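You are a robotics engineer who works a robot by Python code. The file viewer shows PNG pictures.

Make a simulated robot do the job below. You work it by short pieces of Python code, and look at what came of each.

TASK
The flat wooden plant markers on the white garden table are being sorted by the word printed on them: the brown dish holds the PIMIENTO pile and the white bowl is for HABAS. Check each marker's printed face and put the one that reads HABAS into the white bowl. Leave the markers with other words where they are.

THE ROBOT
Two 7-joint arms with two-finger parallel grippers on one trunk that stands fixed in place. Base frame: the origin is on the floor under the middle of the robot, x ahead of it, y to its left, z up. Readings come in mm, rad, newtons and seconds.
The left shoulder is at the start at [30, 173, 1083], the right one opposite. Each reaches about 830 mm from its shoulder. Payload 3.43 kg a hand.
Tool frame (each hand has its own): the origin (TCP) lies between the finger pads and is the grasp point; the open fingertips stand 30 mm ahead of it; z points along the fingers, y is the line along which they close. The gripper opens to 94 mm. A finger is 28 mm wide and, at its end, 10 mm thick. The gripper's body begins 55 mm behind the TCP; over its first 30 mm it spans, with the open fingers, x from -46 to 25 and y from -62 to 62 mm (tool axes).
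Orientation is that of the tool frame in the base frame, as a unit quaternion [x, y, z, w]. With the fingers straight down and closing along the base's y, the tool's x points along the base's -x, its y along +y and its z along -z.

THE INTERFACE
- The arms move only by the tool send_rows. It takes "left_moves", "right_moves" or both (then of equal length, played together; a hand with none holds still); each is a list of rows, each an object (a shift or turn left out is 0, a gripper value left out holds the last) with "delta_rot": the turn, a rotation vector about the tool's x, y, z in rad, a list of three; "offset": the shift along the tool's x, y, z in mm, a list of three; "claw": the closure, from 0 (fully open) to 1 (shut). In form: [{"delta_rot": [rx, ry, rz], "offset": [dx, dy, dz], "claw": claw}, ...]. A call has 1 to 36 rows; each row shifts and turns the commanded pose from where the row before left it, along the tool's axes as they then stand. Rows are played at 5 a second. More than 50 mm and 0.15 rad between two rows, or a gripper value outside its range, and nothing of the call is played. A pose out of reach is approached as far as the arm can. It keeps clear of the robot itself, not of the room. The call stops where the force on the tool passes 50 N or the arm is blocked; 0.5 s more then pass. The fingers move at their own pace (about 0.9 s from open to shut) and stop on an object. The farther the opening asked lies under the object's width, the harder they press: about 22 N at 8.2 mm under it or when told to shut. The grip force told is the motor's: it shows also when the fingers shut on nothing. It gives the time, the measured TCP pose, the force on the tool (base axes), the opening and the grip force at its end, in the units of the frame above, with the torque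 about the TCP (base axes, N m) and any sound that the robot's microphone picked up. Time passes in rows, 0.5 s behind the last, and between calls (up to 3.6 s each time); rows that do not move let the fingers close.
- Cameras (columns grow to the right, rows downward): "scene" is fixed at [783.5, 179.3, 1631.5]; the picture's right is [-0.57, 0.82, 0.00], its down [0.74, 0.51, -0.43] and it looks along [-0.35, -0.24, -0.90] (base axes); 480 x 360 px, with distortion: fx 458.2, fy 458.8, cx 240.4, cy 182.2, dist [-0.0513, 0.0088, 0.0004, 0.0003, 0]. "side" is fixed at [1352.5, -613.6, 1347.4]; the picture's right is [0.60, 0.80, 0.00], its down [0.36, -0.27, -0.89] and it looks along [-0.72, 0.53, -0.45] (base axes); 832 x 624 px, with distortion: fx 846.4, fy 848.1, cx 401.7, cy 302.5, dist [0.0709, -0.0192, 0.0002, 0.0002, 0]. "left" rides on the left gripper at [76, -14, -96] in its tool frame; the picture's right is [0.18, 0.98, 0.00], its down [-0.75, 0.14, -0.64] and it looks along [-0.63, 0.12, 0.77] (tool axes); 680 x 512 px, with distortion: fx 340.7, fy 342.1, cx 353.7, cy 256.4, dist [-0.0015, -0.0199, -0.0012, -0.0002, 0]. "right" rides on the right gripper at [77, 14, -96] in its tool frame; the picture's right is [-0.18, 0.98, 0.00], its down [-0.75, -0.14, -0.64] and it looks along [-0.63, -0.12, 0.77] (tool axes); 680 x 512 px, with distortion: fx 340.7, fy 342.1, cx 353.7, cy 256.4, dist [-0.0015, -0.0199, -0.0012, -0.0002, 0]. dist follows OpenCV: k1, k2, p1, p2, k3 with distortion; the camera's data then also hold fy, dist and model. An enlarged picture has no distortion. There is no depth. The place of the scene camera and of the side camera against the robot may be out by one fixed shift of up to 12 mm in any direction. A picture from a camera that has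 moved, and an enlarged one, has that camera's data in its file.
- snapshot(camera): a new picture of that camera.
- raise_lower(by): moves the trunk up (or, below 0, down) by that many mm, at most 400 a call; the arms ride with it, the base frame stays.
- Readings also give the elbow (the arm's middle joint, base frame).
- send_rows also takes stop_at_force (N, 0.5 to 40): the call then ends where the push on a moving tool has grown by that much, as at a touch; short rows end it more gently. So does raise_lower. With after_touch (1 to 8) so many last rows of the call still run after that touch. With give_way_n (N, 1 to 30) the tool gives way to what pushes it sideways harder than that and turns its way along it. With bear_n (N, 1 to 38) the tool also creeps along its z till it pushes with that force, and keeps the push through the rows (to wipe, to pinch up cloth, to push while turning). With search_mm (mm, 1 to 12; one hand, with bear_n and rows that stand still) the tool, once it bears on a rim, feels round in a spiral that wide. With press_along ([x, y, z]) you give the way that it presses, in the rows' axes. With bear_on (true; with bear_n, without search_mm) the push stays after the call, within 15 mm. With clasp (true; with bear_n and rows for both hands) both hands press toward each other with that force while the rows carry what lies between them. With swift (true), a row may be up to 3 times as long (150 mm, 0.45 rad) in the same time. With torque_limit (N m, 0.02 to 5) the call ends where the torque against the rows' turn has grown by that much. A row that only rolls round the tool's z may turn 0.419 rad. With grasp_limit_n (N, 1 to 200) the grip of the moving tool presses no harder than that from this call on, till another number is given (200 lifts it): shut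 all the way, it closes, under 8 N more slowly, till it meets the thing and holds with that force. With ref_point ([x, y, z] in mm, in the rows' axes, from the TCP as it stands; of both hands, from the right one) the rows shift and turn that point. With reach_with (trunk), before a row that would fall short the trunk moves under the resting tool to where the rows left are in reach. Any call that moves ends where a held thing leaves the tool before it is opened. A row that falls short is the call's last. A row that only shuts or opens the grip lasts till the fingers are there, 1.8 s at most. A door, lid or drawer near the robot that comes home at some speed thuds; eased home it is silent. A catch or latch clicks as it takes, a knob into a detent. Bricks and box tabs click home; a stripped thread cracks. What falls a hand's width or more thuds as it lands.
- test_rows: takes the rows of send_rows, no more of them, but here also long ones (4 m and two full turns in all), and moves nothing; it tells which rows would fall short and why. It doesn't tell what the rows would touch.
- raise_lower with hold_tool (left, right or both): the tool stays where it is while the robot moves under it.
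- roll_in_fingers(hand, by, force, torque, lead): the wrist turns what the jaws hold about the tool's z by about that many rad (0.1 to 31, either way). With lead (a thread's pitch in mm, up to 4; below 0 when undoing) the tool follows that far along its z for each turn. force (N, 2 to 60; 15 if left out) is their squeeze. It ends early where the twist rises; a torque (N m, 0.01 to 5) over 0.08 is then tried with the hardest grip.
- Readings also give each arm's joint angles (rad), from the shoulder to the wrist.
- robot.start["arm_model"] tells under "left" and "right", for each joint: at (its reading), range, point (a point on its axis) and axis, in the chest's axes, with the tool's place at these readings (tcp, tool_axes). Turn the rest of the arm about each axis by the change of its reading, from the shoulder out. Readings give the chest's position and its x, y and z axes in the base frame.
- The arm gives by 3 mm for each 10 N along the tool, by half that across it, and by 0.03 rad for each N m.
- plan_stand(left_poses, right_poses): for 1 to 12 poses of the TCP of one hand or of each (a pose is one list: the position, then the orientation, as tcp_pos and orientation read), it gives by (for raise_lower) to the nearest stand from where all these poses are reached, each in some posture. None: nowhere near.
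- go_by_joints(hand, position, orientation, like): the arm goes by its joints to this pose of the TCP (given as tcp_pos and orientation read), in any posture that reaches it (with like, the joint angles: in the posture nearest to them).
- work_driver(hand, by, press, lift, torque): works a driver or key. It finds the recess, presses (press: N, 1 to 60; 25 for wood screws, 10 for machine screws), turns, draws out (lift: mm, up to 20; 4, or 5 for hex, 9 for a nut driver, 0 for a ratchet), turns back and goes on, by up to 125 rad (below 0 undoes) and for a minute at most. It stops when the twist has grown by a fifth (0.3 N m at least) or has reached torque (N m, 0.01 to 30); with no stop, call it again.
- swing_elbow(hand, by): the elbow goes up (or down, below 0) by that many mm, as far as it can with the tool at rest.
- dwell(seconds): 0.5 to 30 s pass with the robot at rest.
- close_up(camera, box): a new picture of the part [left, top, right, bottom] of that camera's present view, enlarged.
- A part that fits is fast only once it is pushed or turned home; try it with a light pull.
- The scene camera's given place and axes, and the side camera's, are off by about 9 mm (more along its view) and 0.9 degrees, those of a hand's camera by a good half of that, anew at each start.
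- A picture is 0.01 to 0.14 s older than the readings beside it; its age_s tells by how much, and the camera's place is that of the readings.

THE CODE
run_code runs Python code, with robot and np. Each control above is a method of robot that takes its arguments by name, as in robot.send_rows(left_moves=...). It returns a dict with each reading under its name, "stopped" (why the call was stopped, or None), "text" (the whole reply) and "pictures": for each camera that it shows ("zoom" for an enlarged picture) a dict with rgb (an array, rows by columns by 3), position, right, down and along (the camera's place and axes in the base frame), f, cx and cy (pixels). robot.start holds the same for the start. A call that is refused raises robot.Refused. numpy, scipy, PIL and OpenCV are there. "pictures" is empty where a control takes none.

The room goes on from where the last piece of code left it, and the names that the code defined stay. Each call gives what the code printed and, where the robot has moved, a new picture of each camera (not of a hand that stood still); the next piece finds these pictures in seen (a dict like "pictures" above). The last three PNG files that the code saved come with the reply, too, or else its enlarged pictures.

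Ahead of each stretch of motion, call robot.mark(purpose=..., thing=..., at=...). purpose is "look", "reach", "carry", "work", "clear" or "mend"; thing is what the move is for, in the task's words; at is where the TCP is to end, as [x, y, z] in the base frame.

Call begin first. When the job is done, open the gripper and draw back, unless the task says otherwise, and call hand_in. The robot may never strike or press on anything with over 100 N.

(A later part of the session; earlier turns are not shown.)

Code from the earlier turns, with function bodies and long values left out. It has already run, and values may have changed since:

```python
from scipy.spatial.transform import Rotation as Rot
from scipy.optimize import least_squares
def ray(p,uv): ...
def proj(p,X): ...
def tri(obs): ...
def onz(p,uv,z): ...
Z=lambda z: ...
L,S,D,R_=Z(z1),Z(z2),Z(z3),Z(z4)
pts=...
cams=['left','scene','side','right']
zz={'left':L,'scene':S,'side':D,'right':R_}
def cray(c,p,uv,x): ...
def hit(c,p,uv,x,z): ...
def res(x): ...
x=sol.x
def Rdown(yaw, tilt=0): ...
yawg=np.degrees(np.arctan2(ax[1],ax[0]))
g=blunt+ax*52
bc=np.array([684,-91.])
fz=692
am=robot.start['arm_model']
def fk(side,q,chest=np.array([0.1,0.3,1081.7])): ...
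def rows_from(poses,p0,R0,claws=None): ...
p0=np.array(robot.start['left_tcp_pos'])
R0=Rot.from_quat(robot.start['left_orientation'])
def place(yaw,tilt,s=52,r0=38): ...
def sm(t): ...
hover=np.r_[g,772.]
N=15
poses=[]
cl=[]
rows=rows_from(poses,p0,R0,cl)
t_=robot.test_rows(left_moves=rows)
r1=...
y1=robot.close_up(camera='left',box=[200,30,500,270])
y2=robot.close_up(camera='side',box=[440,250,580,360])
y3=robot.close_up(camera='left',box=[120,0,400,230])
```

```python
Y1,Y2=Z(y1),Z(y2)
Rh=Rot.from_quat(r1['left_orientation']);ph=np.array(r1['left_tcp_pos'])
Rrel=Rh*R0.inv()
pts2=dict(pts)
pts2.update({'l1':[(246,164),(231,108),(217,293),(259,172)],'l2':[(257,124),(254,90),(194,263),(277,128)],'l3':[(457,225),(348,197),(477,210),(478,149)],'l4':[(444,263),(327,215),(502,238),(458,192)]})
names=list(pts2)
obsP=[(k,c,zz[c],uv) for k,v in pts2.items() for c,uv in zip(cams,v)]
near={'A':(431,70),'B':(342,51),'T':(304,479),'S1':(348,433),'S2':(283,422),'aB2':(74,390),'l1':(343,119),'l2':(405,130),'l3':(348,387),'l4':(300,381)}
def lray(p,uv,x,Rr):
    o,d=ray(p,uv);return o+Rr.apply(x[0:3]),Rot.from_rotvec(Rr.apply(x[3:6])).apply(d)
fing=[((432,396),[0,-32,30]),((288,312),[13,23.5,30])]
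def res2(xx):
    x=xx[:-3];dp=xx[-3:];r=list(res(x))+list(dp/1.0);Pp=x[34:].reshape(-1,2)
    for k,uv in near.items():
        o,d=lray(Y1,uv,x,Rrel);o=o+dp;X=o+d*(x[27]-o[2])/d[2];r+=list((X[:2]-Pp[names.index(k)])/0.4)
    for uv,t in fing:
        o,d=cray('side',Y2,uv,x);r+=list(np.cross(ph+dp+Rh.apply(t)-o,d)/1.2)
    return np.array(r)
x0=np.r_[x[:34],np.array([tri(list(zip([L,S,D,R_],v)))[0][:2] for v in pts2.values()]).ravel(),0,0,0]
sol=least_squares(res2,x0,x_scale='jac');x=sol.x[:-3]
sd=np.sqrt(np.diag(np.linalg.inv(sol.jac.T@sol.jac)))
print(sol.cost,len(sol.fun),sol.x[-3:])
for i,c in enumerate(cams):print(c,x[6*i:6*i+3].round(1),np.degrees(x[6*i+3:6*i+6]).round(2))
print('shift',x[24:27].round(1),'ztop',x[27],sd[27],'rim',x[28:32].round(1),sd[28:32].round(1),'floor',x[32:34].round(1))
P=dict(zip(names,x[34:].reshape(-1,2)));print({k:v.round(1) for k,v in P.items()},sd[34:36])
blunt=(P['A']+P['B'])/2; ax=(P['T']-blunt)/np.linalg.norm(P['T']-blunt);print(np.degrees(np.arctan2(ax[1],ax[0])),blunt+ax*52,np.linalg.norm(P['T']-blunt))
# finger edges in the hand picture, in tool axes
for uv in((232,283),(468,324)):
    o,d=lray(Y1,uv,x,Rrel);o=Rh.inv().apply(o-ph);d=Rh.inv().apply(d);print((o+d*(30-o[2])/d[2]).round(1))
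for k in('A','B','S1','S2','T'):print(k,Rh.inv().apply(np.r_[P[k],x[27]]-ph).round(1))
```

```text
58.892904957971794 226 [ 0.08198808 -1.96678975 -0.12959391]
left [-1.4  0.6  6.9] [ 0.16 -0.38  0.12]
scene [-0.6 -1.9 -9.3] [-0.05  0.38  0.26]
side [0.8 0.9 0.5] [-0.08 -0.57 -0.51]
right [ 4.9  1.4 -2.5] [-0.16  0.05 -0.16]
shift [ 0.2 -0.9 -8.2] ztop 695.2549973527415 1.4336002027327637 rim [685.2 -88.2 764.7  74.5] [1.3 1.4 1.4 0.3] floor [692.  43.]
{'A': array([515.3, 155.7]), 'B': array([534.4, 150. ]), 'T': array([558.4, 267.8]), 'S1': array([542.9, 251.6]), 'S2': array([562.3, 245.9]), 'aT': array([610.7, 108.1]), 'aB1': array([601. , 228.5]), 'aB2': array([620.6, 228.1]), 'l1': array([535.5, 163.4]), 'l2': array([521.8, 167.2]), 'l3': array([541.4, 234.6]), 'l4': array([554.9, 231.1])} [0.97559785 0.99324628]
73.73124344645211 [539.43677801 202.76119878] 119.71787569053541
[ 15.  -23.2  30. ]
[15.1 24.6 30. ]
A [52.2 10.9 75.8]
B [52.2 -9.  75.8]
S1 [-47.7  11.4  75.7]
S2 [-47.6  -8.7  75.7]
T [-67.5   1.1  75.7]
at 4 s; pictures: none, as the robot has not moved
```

```python
rows=[{'offset':[0,0.1,5]}]*8+[{'offset':[0,0,4]},{'offset':[0,0,3]}]+[{'offset':[0,0,1.5]}]*5+[{'offset':[0,0,-1.0]}]
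robot.mark(purpose='reach',thing='the marker that reads HABAS',at=[539.6,202.9,720.0])
r2=robot.send_rows(left_moves=rows,stop_at_force=2.5,after_touch=1);print(r2['text'])
if 714<r2['left_tcp_pos'][2]<723.5 and abs(r2['left_wrist_force'][2])<8:
    r3=robot.send_rows(left_moves=[{'claw':1.0}]);print(r3['text'])
    y4=robot.close_up(camera='side',box=[450,280,570,370])
```

```text
time_s: 7.4
left_tcp_pos: [537.5, 200.4, 722.1]
left_orientation: [-0.599, 0.801, -0.001, 0.0]
left_wrist_force: [0.6, -0.7, -0.3]
left_wrist_torque: [0.0, 0.0, 0.0]
left_gripper_width: 45.7
left_grasp_force: 0.1
left_joint angles: [-0.047, 1.229, -0.335, 1.332, -0.058, 0.574, 1.269]
left_elbow: [342.0, 197.4, 1155.3]
right_tcp_pos: [413.0, -117.4, 1084.4]
right_orientation: [0.0, 1.0, 0.0, -0.001]
right_wrist_force: [0.3, 0.1, 0.2]
right_wrist_torque: [0.01, 0.03, 0.01]
right_gripper_width: 93.8
right_grasp_force: 0.2
right_joint angles: [-0.356, 0.298, -0.056, 1.813, -0.347, 1.161, 0.463]
right_elbow: [148.7, -233.4, 1375.6]
left joints allow a turn about the tool's z of: [4.887, -2.443]
a touch in row 15; it went on from row 16
trunk travel left (down, up): [-200.0, 210.0]
chest position: [0.1, 0.3, 1081.7]
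chest axes: [[1.0, 0.0, 0.0], [0.0, 1.0, 0.0], [0.0, 0.0, 1.0]]
time_s: 8.4
left_tcp_pos: [537.4, 200.4, 722.1]
left_orientation: [-0.599, 0.801, -0.001, 0.0]
left_wrist_force: [0.8, 0.6, 0.2]
left_mean force: [-0.04, -0.16, -0.04]
left_wrist_torque: [-0.04, -0.02, 0.0]
left_gripper_width: 19.2
left_grasp_force: 21.7
left_joint angles: [-0.047, 1.229, -0.335, 1.333, -0.058, 0.574, 1.269]
left_elbow: [342.0, 197.4, 1155.3]
right_tcp_pos: [413.0, -117.4, 1084.3]
right_orientation: [0.0, 1.0, 0.0, -0.001]
right_wrist_force: [0.1, 1.1, -0.6]
right_mean force: [-0.1, -0.32, 0.12]
right_wrist_torque: [0.01, -0.01, 0.0]
right_gripper_width: 93.8
right_grasp_force: 0.0
right_joint angles: [-0.356, 0.298, -0.056, 1.813, -0.347, 1.161, 0.463]
right_elbow: [148.7, -233.4, 1375.6]
left joints allow a turn about the tool's z of: [4.887, -2.443]
trunk travel left (down, up): [-200.0, 210.0]
chest position: [0.1, 0.3, 1081.7]
chest axes: [[1.0, 0.0, 0.0], [0.0, 1.0, 0.0], [0.0, 0.0, 1.0]]
at 8 s; pictures: scene, left, side, 041_zoom.png
```

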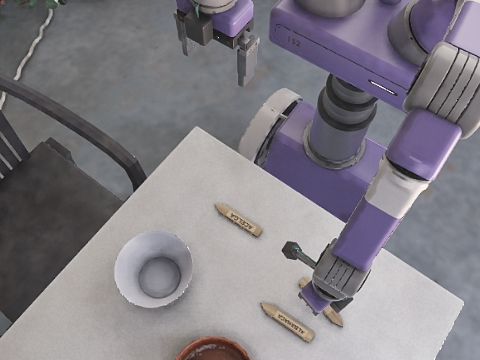

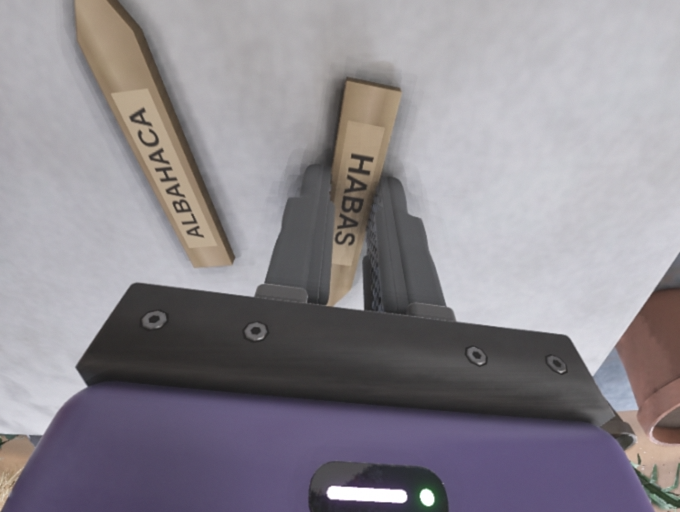

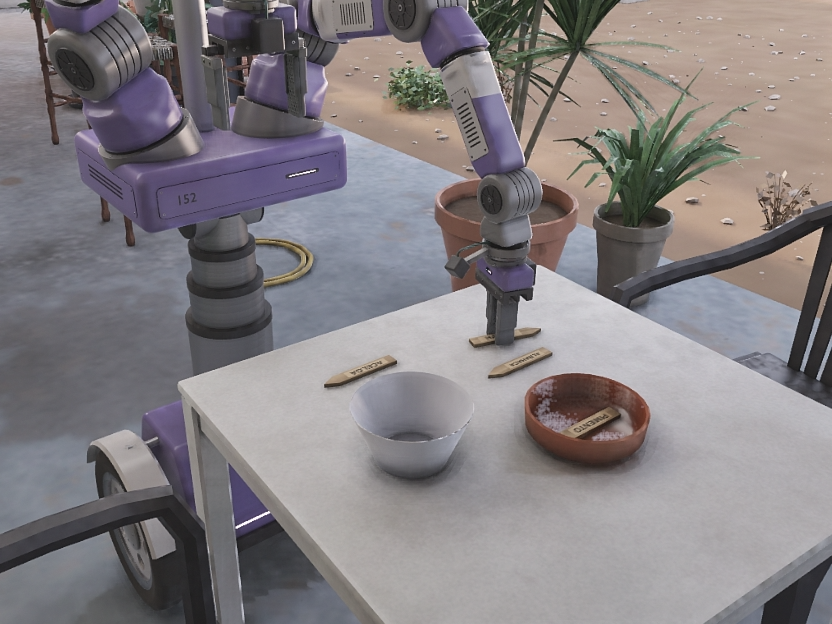

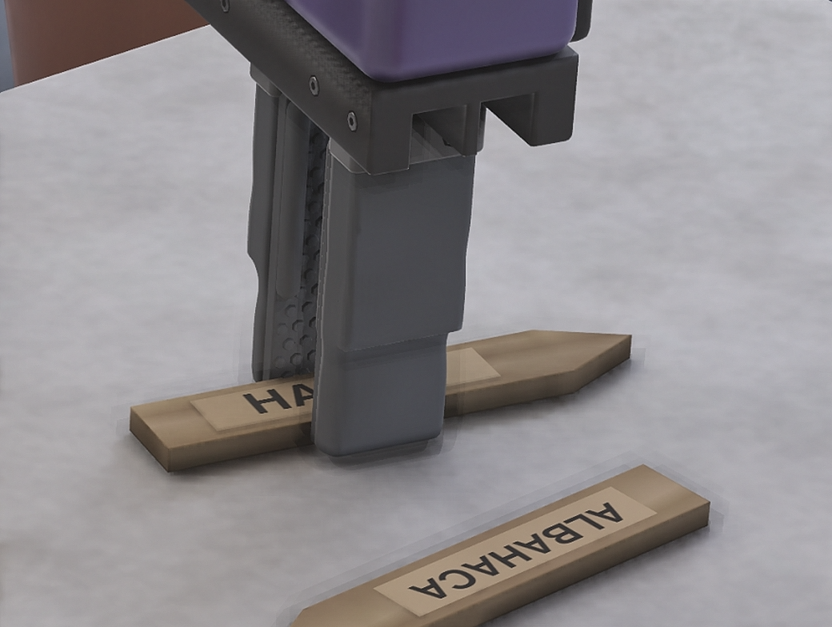

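```python
pg=np.array(r3['left_tcp_pos']);Rg=Rot.from_quat(r3['left_orientation'])
Lg=seen['left']
for uv in((347,81),(401,90)):
    o,d=lray(Lg,uv,x,Rg*R0.inv());o=Rg.inv().apply(o-pg);d=Rg.inv().apply(d);print('blunt corner',(o+d*(25.8-o[2])/d[2]).round(1))
bc=x[28:30].copy();fz=693.;rimz=765.5
yawp=-22;tiltp=33;sB=50
Rp=Rdown(yawp,tiltp);M=Rp.as_matrix();u=np.array([np.cos(np.radians(yawp)),np.sin(np.radians(yawp)),0])
pp=np.r_[bc,fz]-u*36-M[:,0]*sB-M[:,2]*31.5
pre=pp+[0,0,70]-u*10
print(pp.round(1),pre.round(1))
def box(xr,yr,zr,n=9):
    return np.array([[a,b,c] for a in np.linspace(*xr,n) for b in np.linspace(*yr,n) for c in np.linspace(*zr,n)])
mk=np.vstack([box((-50,50),(-10,10),(25.5,31.5)),[[-70,0,31.5],[-70,0,25.5]]])
hand=np.vstack([box((-14,14),(-36,36),(-55,30)),box((-25,25),(-62,62),(-90,-55)),box((-46,-25),(-22,22),(-95,-55)),box((58,100),(-34,6),(-125,-88))])
def dbowl(X):
    rr=np.hypot(X[:,0]-bc[0],X[:,1]-bc[1]);Q=np.c_[rr,X[:,2]];a=np.array([43,fz]);b=np.array([74,rimz]);t=np.clip((Q-a)@(b-a)/((b-a)@(b-a)),0,1)
    return np.linalg.norm(Q-(a+t[:,None]*(b-a)),axis=1).min()
def bez(C,t):
    C=[np.array(c,float) for c in C]
    while len(C)>1:C=[C[i]*(1-t)+C[i+1]*t for i in range(len(C)-1)]
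    return C[0]
yaw0=73.6
C=[pg,pg+[0,0,170],pre+[-35,25,110],pre]
N=22;poses=[]
for i in range(1,N+1):
    t=i/N;a=sm(t);b=sm((t-0.15)/0.75)
    poses.append((bez(C,a),Rdown(yaw0+(yawp-yaw0)*b,tiltp*b)))
for pos,Rr in poses+[(pp,Rp)]:
    w=pos-Rr.as_matrix()[:,2]*205
    print(pos.round(),round(dbowl(pos+Rr.apply(mk))),round(dbowl(pos+Rr.apply(hand))),round((pos+Rr.apply(mk))[:,2].min()),round(np.linalg.norm(w-[30,173.4,1081.7])))
rows=rows_from(poses,pg,Rg)
print(max(np.linalg.norm(r['delta_rot']) for r in rows),max(np.linalg.norm(r['offset']) for r in rows))
print(robot.test_rows(left_moves=rows_from(poses+[(pp,Rp)],pg,Rg))['text'])
```

```text
blunt corner [47.9 -8.9 25.8]
blunt corner [48.6 10.2 25.8]
[674.8 -84.  746.7] [665.5 -80.3 816.7]
[537. 200. 725.] 219 166 694 530
[538. 200. 734.] 216 168 702 528
[538. 198. 747.] 211 171 715 525
[539. 195. 763.] 205 176 732 522
[542. 188. 782.] 198 181 750 520
[546. 178. 802.] 190 185 768 518
[551. 163. 821.] 180 176 786 518
[559. 144. 838.] 168 159 801 519
[567. 122. 854.] 155 142 815 521
[577.  96. 866.] 141 124 825 525
[588.  69. 874.] 125 107 831 530
[600.  42. 879.] 107 94 834 534
[611.  16. 880.] 91 84 833 540
[622.  -8. 877.] 75 78 828 545
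[632. -29. 871.] 60 72 821 550
[641. -46. 862.] 46 64 811 555
[649. -60. 853.] 35 55 800 561
[655. -69. 842.] 26 48 789 566
[660. -75. 832.] 23 44 779 571
[663. -78. 824.] 23 41 770 576
[665. -80. 819.] 23 39 765 579
[666. -80. 817.] 23 39 763 580
[675. -84. 747.] 4 14 693 605
0.1602490311598717 30.39459309457161
every row is in reach
at 8 s; pictures: scene, side
```

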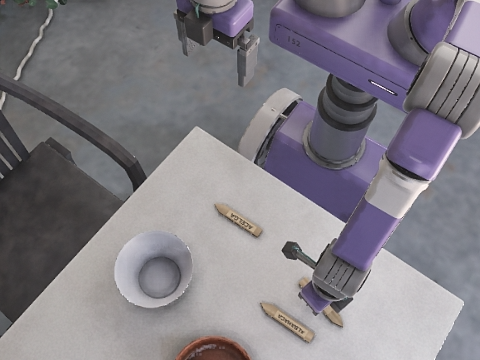

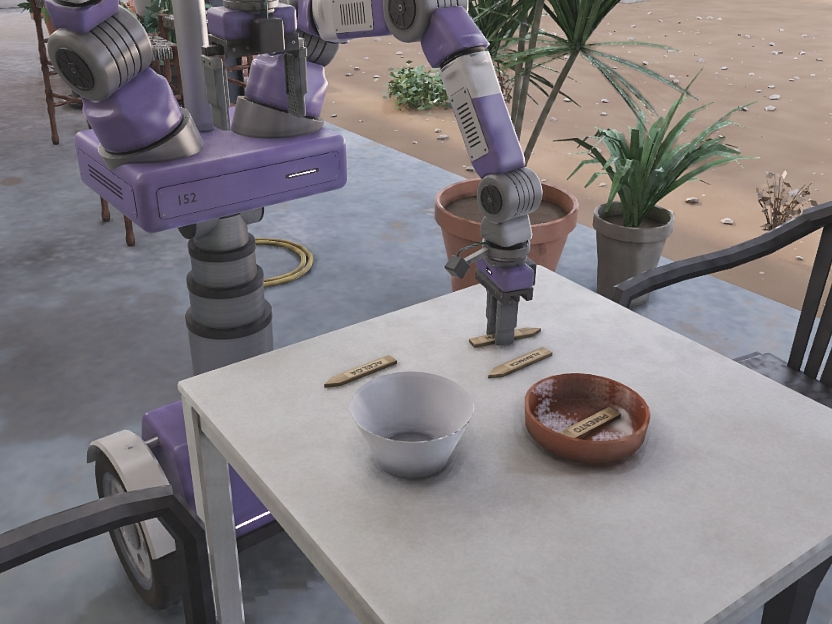

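```python
sB=48.5
pp=np.r_[bc,fz]-u*36-M[:,0]*sB-M[:,2]*31.5
pre=pp+[0,0,70]-u*10
C=[pg,pg+[0,0,160],pre+[-35,25,100],pre]
N=24;poses=[]
for i in range(1,N+1):
    t=i/N;a=sm(t);b=sm((t-0.15)/0.77)
    poses.append((bez(C,a),Rdown(yaw0+(yawp-yaw0)*b,tiltp*b)))
rows=rows_from(poses,pg,Rg)
print(min(dbowl(pos+Rr.apply(mk)) for pos,Rr in poses),max(np.linalg.norm(r['delta_rot']) for r in rows))
t_=robot.test_rows(left_moves=rows);print(t_['text'])
if 'every row' in t_['text']:
    robot.mark(purpose='carry',thing='the marker that reads HABAS, into the white bowl',at=pp.round(1).tolist())
    r4=robot.send_rows(left_moves=rows);print(pre,r4['text'])
    y5=robot.close_up(camera='side',box=[310,290,500,490])
```

```text
20.734051333800526 0.1429293336544658
every row is in reach
[664.36640814 -79.80144055 815.83311609] time_s: 13.5
left_tcp_pos: [665.6, -78.1, 814.0]
left_orientation: [0.182, 0.942, -0.05, 0.279]
left_wrist_force: [0.0, 0.2, 0.1]
left_wrist_torque: [0.01, -0.01, -0.01]
left_gripper_width: 19.2
left_grasp_force: 21.9
left_joint angles: [-0.335, 1.389, -0.07, 0.972, -0.592, 0.363, 0.374]
left_elbow: [336.7, 83.3, 1140.5]
right_tcp_pos: [413.0, -117.4, 1084.4]
right_orientation: [0.0, 1.0, 0.0, 0.0]
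right_wrist_force: [0.1, -0.7, 0.7]
right_wrist_torque: [0.0, 0.02, -0.04]
right_gripper_width: 93.8
right_grasp_force: 0.1
right_joint angles: [-0.356, 0.298, -0.056, 1.813, -0.347, 1.161, 0.463]
right_elbow: [148.7, -233.4, 1375.6]
left joints allow a turn about the tool's z of: [3.665, -3.316]
trunk travel left (down, up): [-200.0, 210.0]
chest position: [0.0, 0.3, 1081.7]
chest axes: [[1.0, 0.0, 0.0001], [0.0, 1.0, 0.0], [-0.0001, 0.0, 1.0]]
at 14 s; pictures: scene, left, side, 047_zoom.png
```

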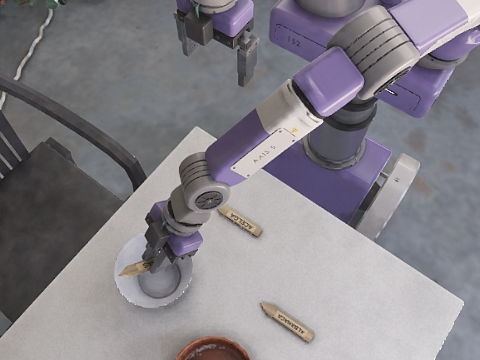

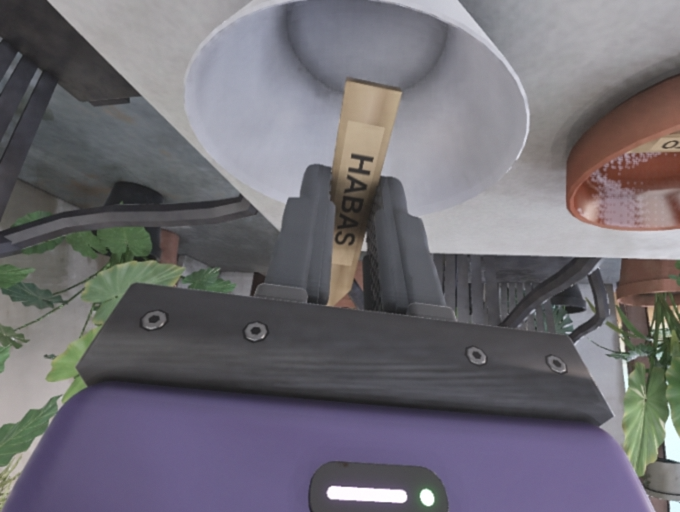

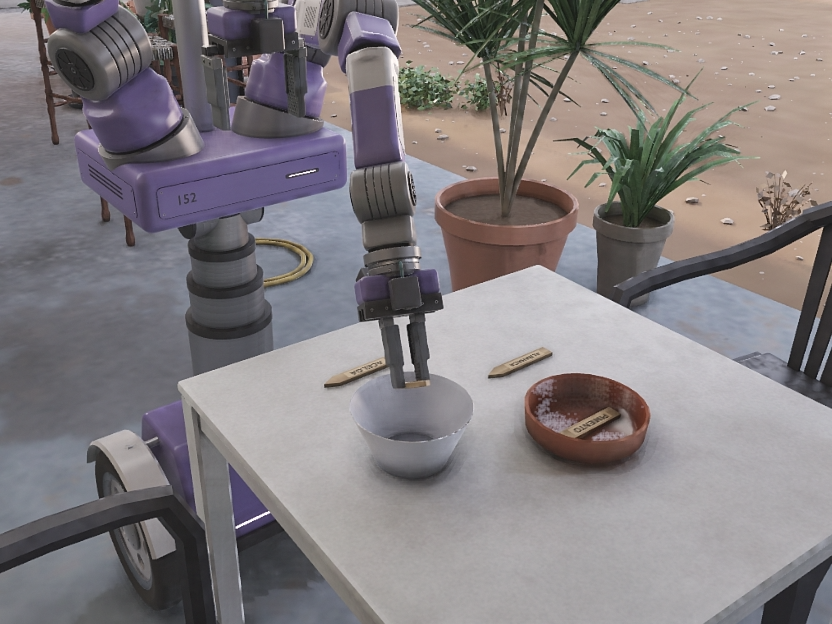

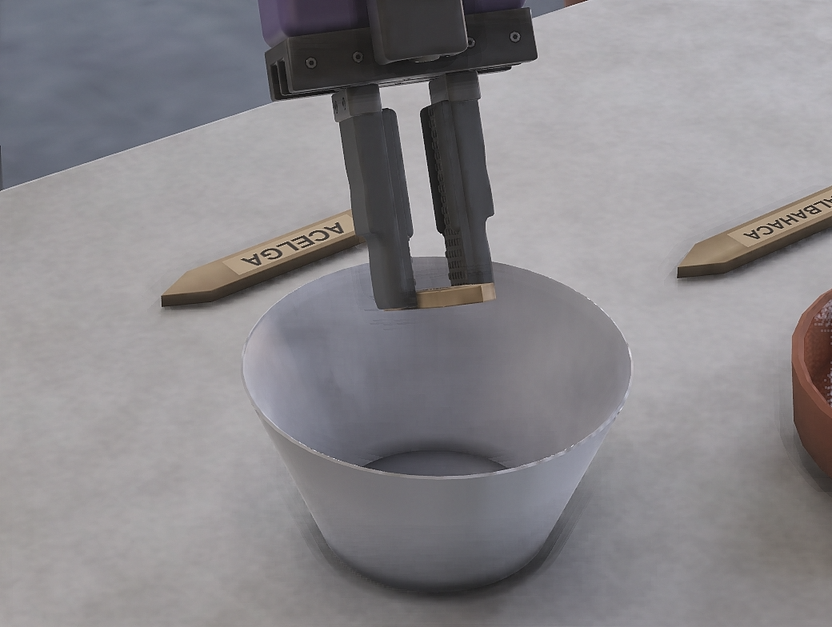

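```python
from PIL import Image
p4=np.array(r4['left_tcp_pos']);R4=Rot.from_quat(r4['left_orientation']);L4=seen['left']
def hit4(uv,z):
    o,d=lray(L4,uv,x,R4*R0.inv());return o+d*(z-o[2])/d[2]
rp=[(185,95),(196,50),(225,22),(203,148),(245,192),(528,120),(518,83),(490,47),(520,158),(490,187),(440,208)]
fp=[(287,25),(300,62),(330,87),(420,78),(443,52),(447,30)]
for name,l,zs in(('rim',rp,(762,765,768)),('floor',fp,(692,695))):
  for z in zs:
    X=np.array([hit4(uv,z)[:2] for uv in l]);s=least_squares(lambda c:np.linalg.norm(X-c[:2],axis=1)-c[2],[685,-88,60]);print(name,z,s.x.round(1),np.abs(s.fun).max().round(1))
print(pp,robot.test_rows(left_moves=rows_from([(pp,Rp)],pre,Rp))['text'])
```

```text
rim 762 [688.7 -88.5  78.3] 5.9
rim 765 [684.3 -87.2  75.9] 5.7
rim 768 [679.9 -85.8  73.4] 5.5
floor 692 [682.6 -85.6  42.8] 0.9
floor 695 [680.1 -84.9  42. ] 0.9
[673.63824669 -83.54750648 745.83311609] every row is in reach
at 14 s; pictures: scene, side
```

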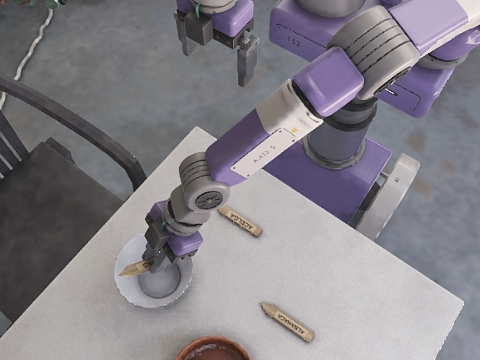

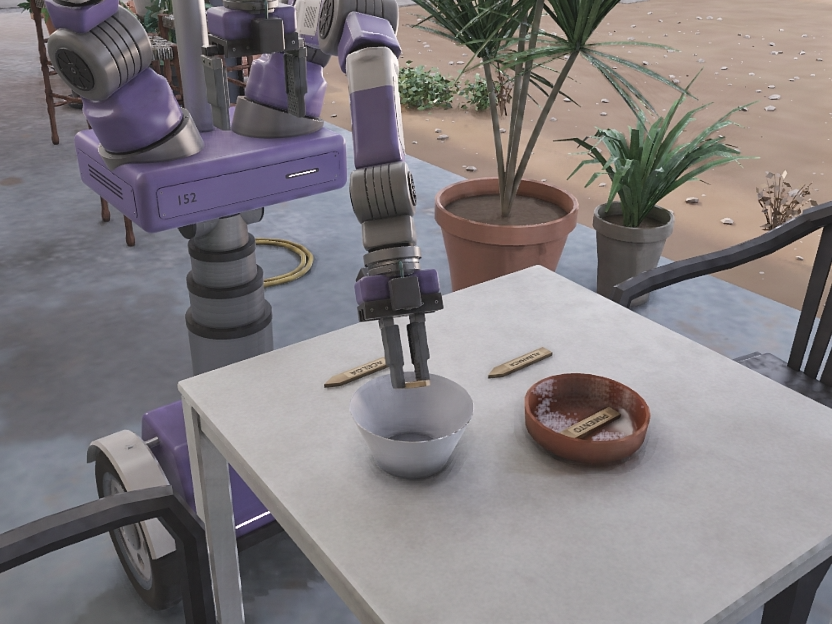

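```python
tgt=pp-u*1.5
way=[pre+(tgt+[0,0,10]-pre)*k/12 for k in range(1,13)]+[tgt+[0,0,h] for h in(7,5,3.5,2,1,0,-1,-2)]
rows=rows_from([(w,Rp) for w in way],pre,Rp)
robot.mark(purpose='carry',thing='the marker that reads HABAS, into the white bowl',at=tgt.round(1).tolist())
r5=robot.send_rows(left_moves=rows,stop_at_force=2.0);print(tgt,r5['text'])
y6=robot.close_up(camera='side',box=[320,330,500,490])
y7=robot.close_up(camera='scene',box=[100,215,210,320])
```

```text
[672.24747091 -82.98559659 745.83311609] time_s: 17.7
left_tcp_pos: [675.1, -82.7, 746.1]
left_orientation: [0.182, 0.942, -0.05, 0.279]
left_wrist_force: [0.3, -0.1, 0.6]
left_wrist_torque: [0.0, 0.02, -0.03]
left_gripper_width: 19.2
left_grasp_force: 21.9
left_joint angles: [-0.278, 1.611, -0.04, 0.723, -0.585, 0.377, 0.312]
left_elbow: [337.8, 77.9, 1068.7]
right_tcp_pos: [412.9, -117.4, 1084.4]
right_orientation: [0.0, 1.0, 0.0, -0.001]
right_wrist_force: [0.2, 0.1, -0.3]
right_wrist_torque: [0.01, 0.01, 0.04]
right_gripper_width: 93.8
right_grasp_force: 0.1
right_joint angles: [-0.356, 0.298, -0.056, 1.813, -0.347, 1.161, 0.463]
right_elbow: [148.7, -233.4, 1375.6]
left joints allow a turn about the tool's z of: [3.491, -3.316]
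trunk travel left (down, up): [-200.0, 210.0]
chest position: [0.0, 0.3, 1081.7]
chest axes: [[1.0, 0.0, 0.0001], [0.0, 1.0, 0.0], [-0.0001, 0.0, 1.0]]
stopped in row 19 (left hand): the force on the tool changed by as much as was asked; the commanded pose now lies on the row's line, as far along as the tool got
at 18 s; pictures: scene, left, side, 052_zoom.png, 053_zoom.png
```

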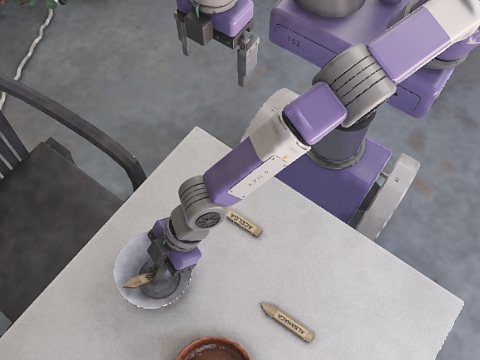

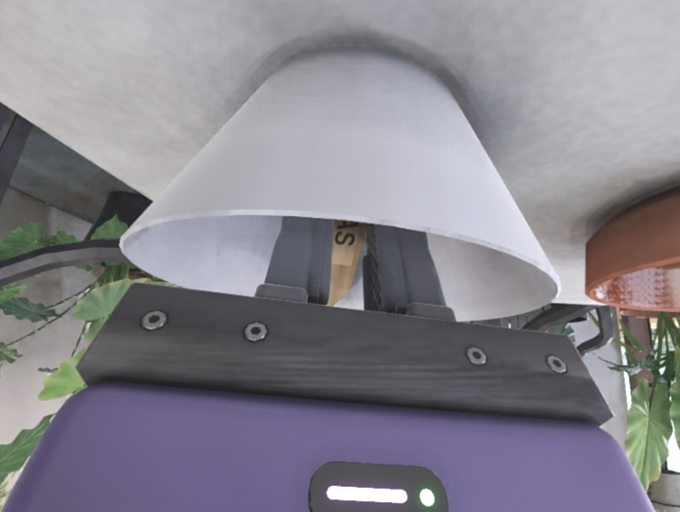

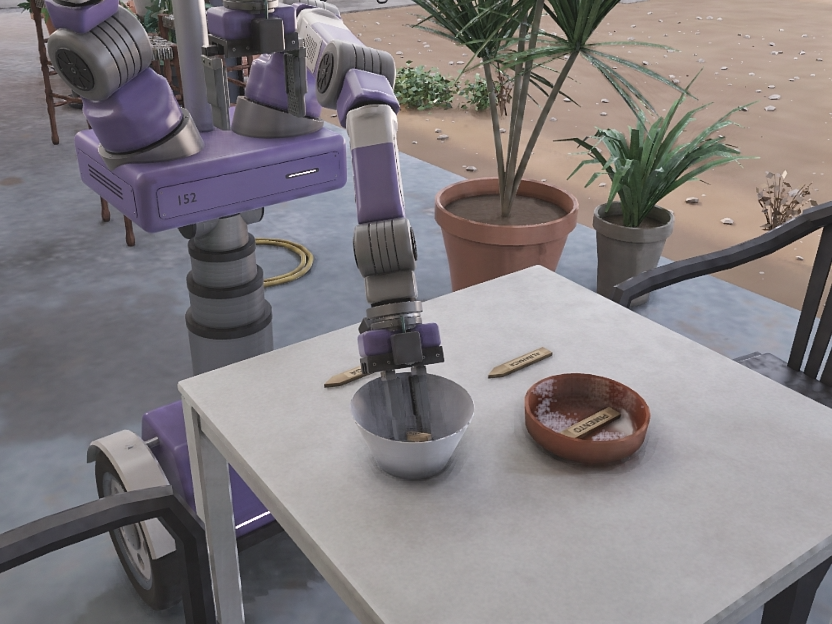

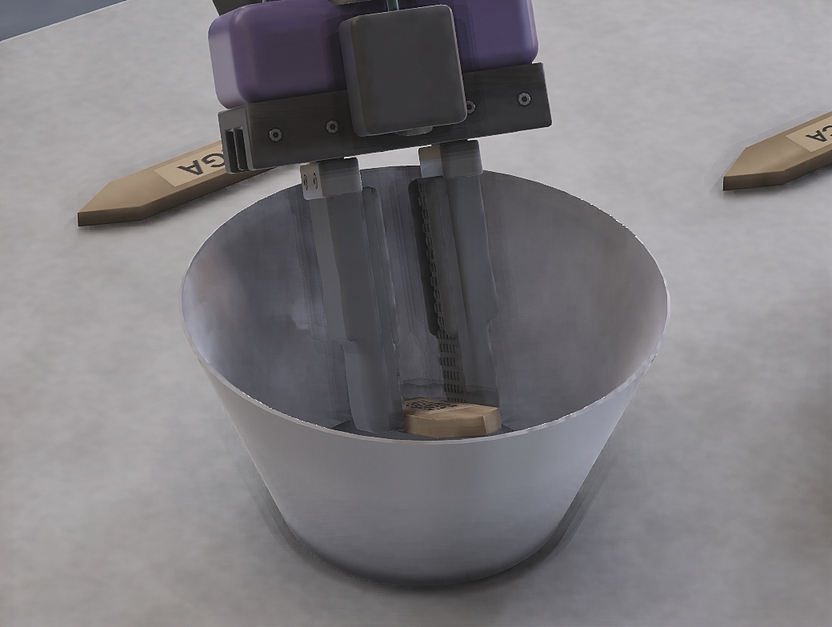

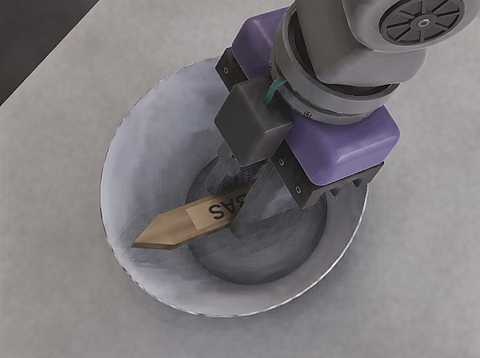

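```python
p5=np.array(r5['left_tcp_pos']);R5=Rot.from_quat(r5['left_orientation'])
end=np.array([600,-20,900.])
C=[p5,p5+[0,0,95]-u*25,end+[25,-25,-15],end]
N=12;poses=[(p5,R5),(p5,R5)];cl=[0.62,0.62]
for i in range(1,N+1):
    t=i/N;pos=bez(C,sm(t));poses.append((pos,R5));cl.append(0.62 if pos[2]<820 else 0.62*max(0,1-(pos[2]-820)/60))
print([round(dbowl(pos+Rr.apply(hand))) for pos,Rr in poses],np.round(cl,2))
rows=rows_from(poses,p5,R5,cl)
t_=robot.test_rows(left_moves=rows);print(t_['text'])
if 'every row' in t_['text']:
    robot.mark(purpose='clear',thing='the marker that reads HABAS, in the white bowl',at=end.tolist())
    r6=robot.send_rows(left_moves=rows);print(r6['text'])
    y8=robot.close_up(camera='side',box=[310,320,660,490])
    y9=robot.close_up(camera='scene',box=[100,215,210,320])
```

```text
[12, 12, 14, 19, 24, 27, 38, 55, 72, 84, 93, 99, 103, 105] [0.62 0.62 0.62 0.62 0.62 0.62 0.49 0.28 0.11 0.   0.   0.   0.   0.  ]
every row is in reach
time_s: 21.4
left_tcp_pos: [599.6, -16.8, 900.1]
left_orientation: [0.182, 0.942, -0.052, 0.279]
left_wrist_force: [0.3, -0.1, 0.8]
left_wrist_torque: [-0.01, -0.01, -0.01]
left_gripper_width: 93.9
left_grasp_force: 0.1
left_joint angles: [-0.428, 0.962, -0.208, 1.564, -0.592, 0.185, 0.431]
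left_elbow: [290.9, 122.6, 1268.4]
right_tcp_pos: [413.0, -117.4, 1084.4]
right_orientation: [0.0, 1.0, 0.0, -0.001]
right_wrist_force: [0.4, 0.1, 0.8]
right_wrist_torque: [-0.01, 0.03, 0.01]
right_gripper_width: 93.8
right_grasp_force: 0.2
right_joint angles: [-0.356, 0.298, -0.056, 1.813, -0.347, 1.161, 0.463]
right_elbow: [148.7, -233.4, 1375.6]
left joints allow a turn about the tool's z of: [3.84, -4.014]
trunk travel left (down, up): [-200.0, 210.0]
chest position: [0.1, 0.3, 1081.7]
chest axes: [[1.0, 0.0, 0.0], [0.0, 1.0, 0.0], [0.0, 0.0, 1.0]]
at 21 s; pictures: scene, left, side, 057_zoom.png, 058_zoom.png
```

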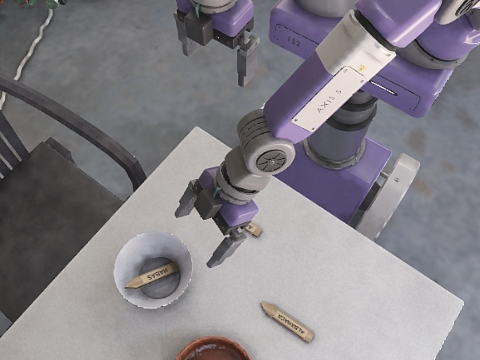

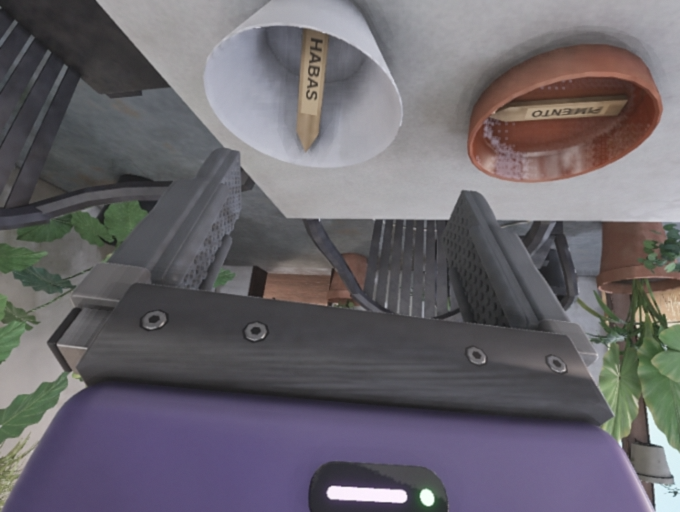

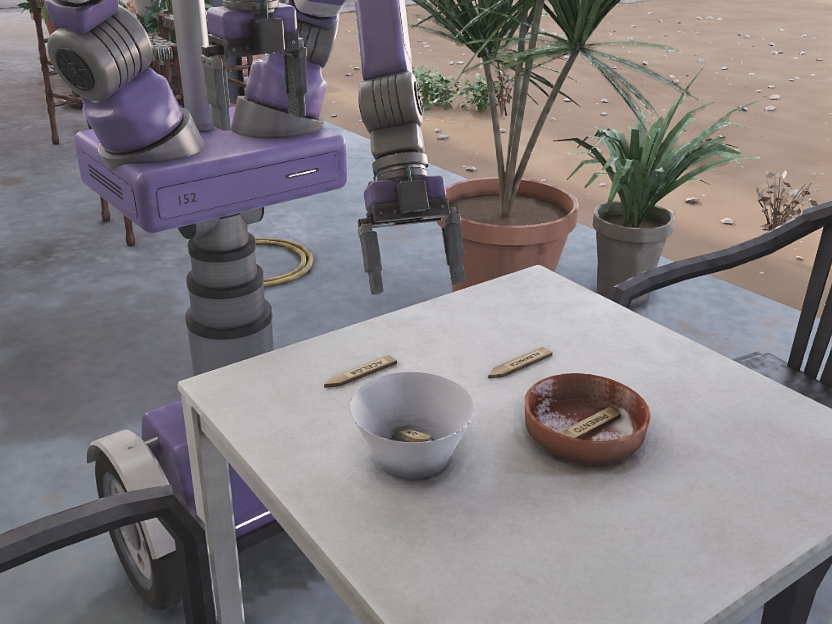

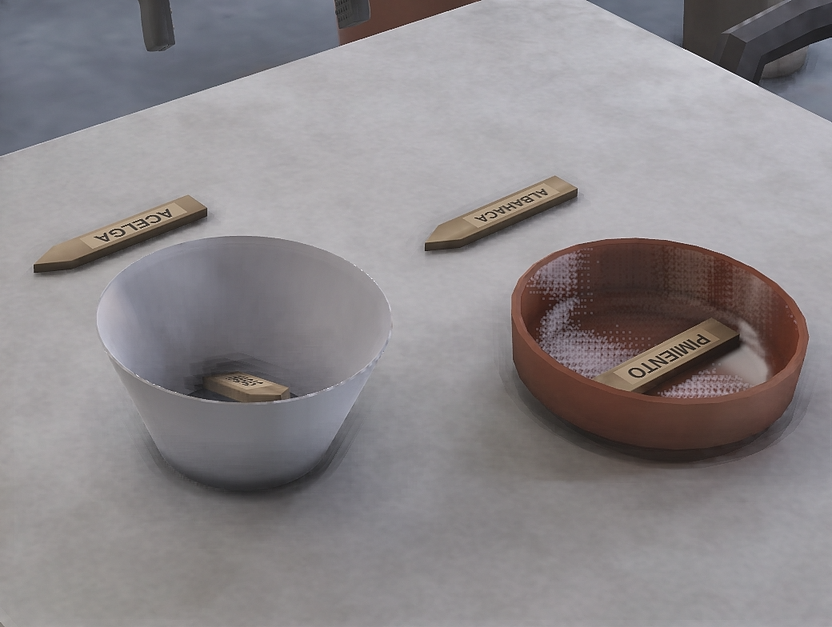

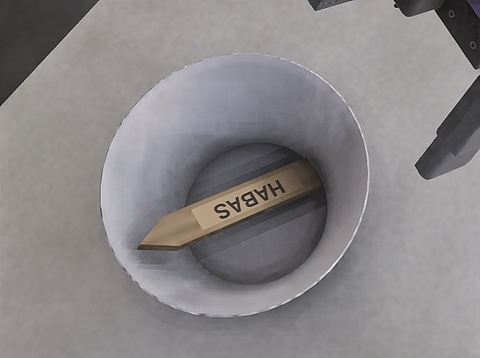

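Request:
hand_in()

```text
Handed in.
```

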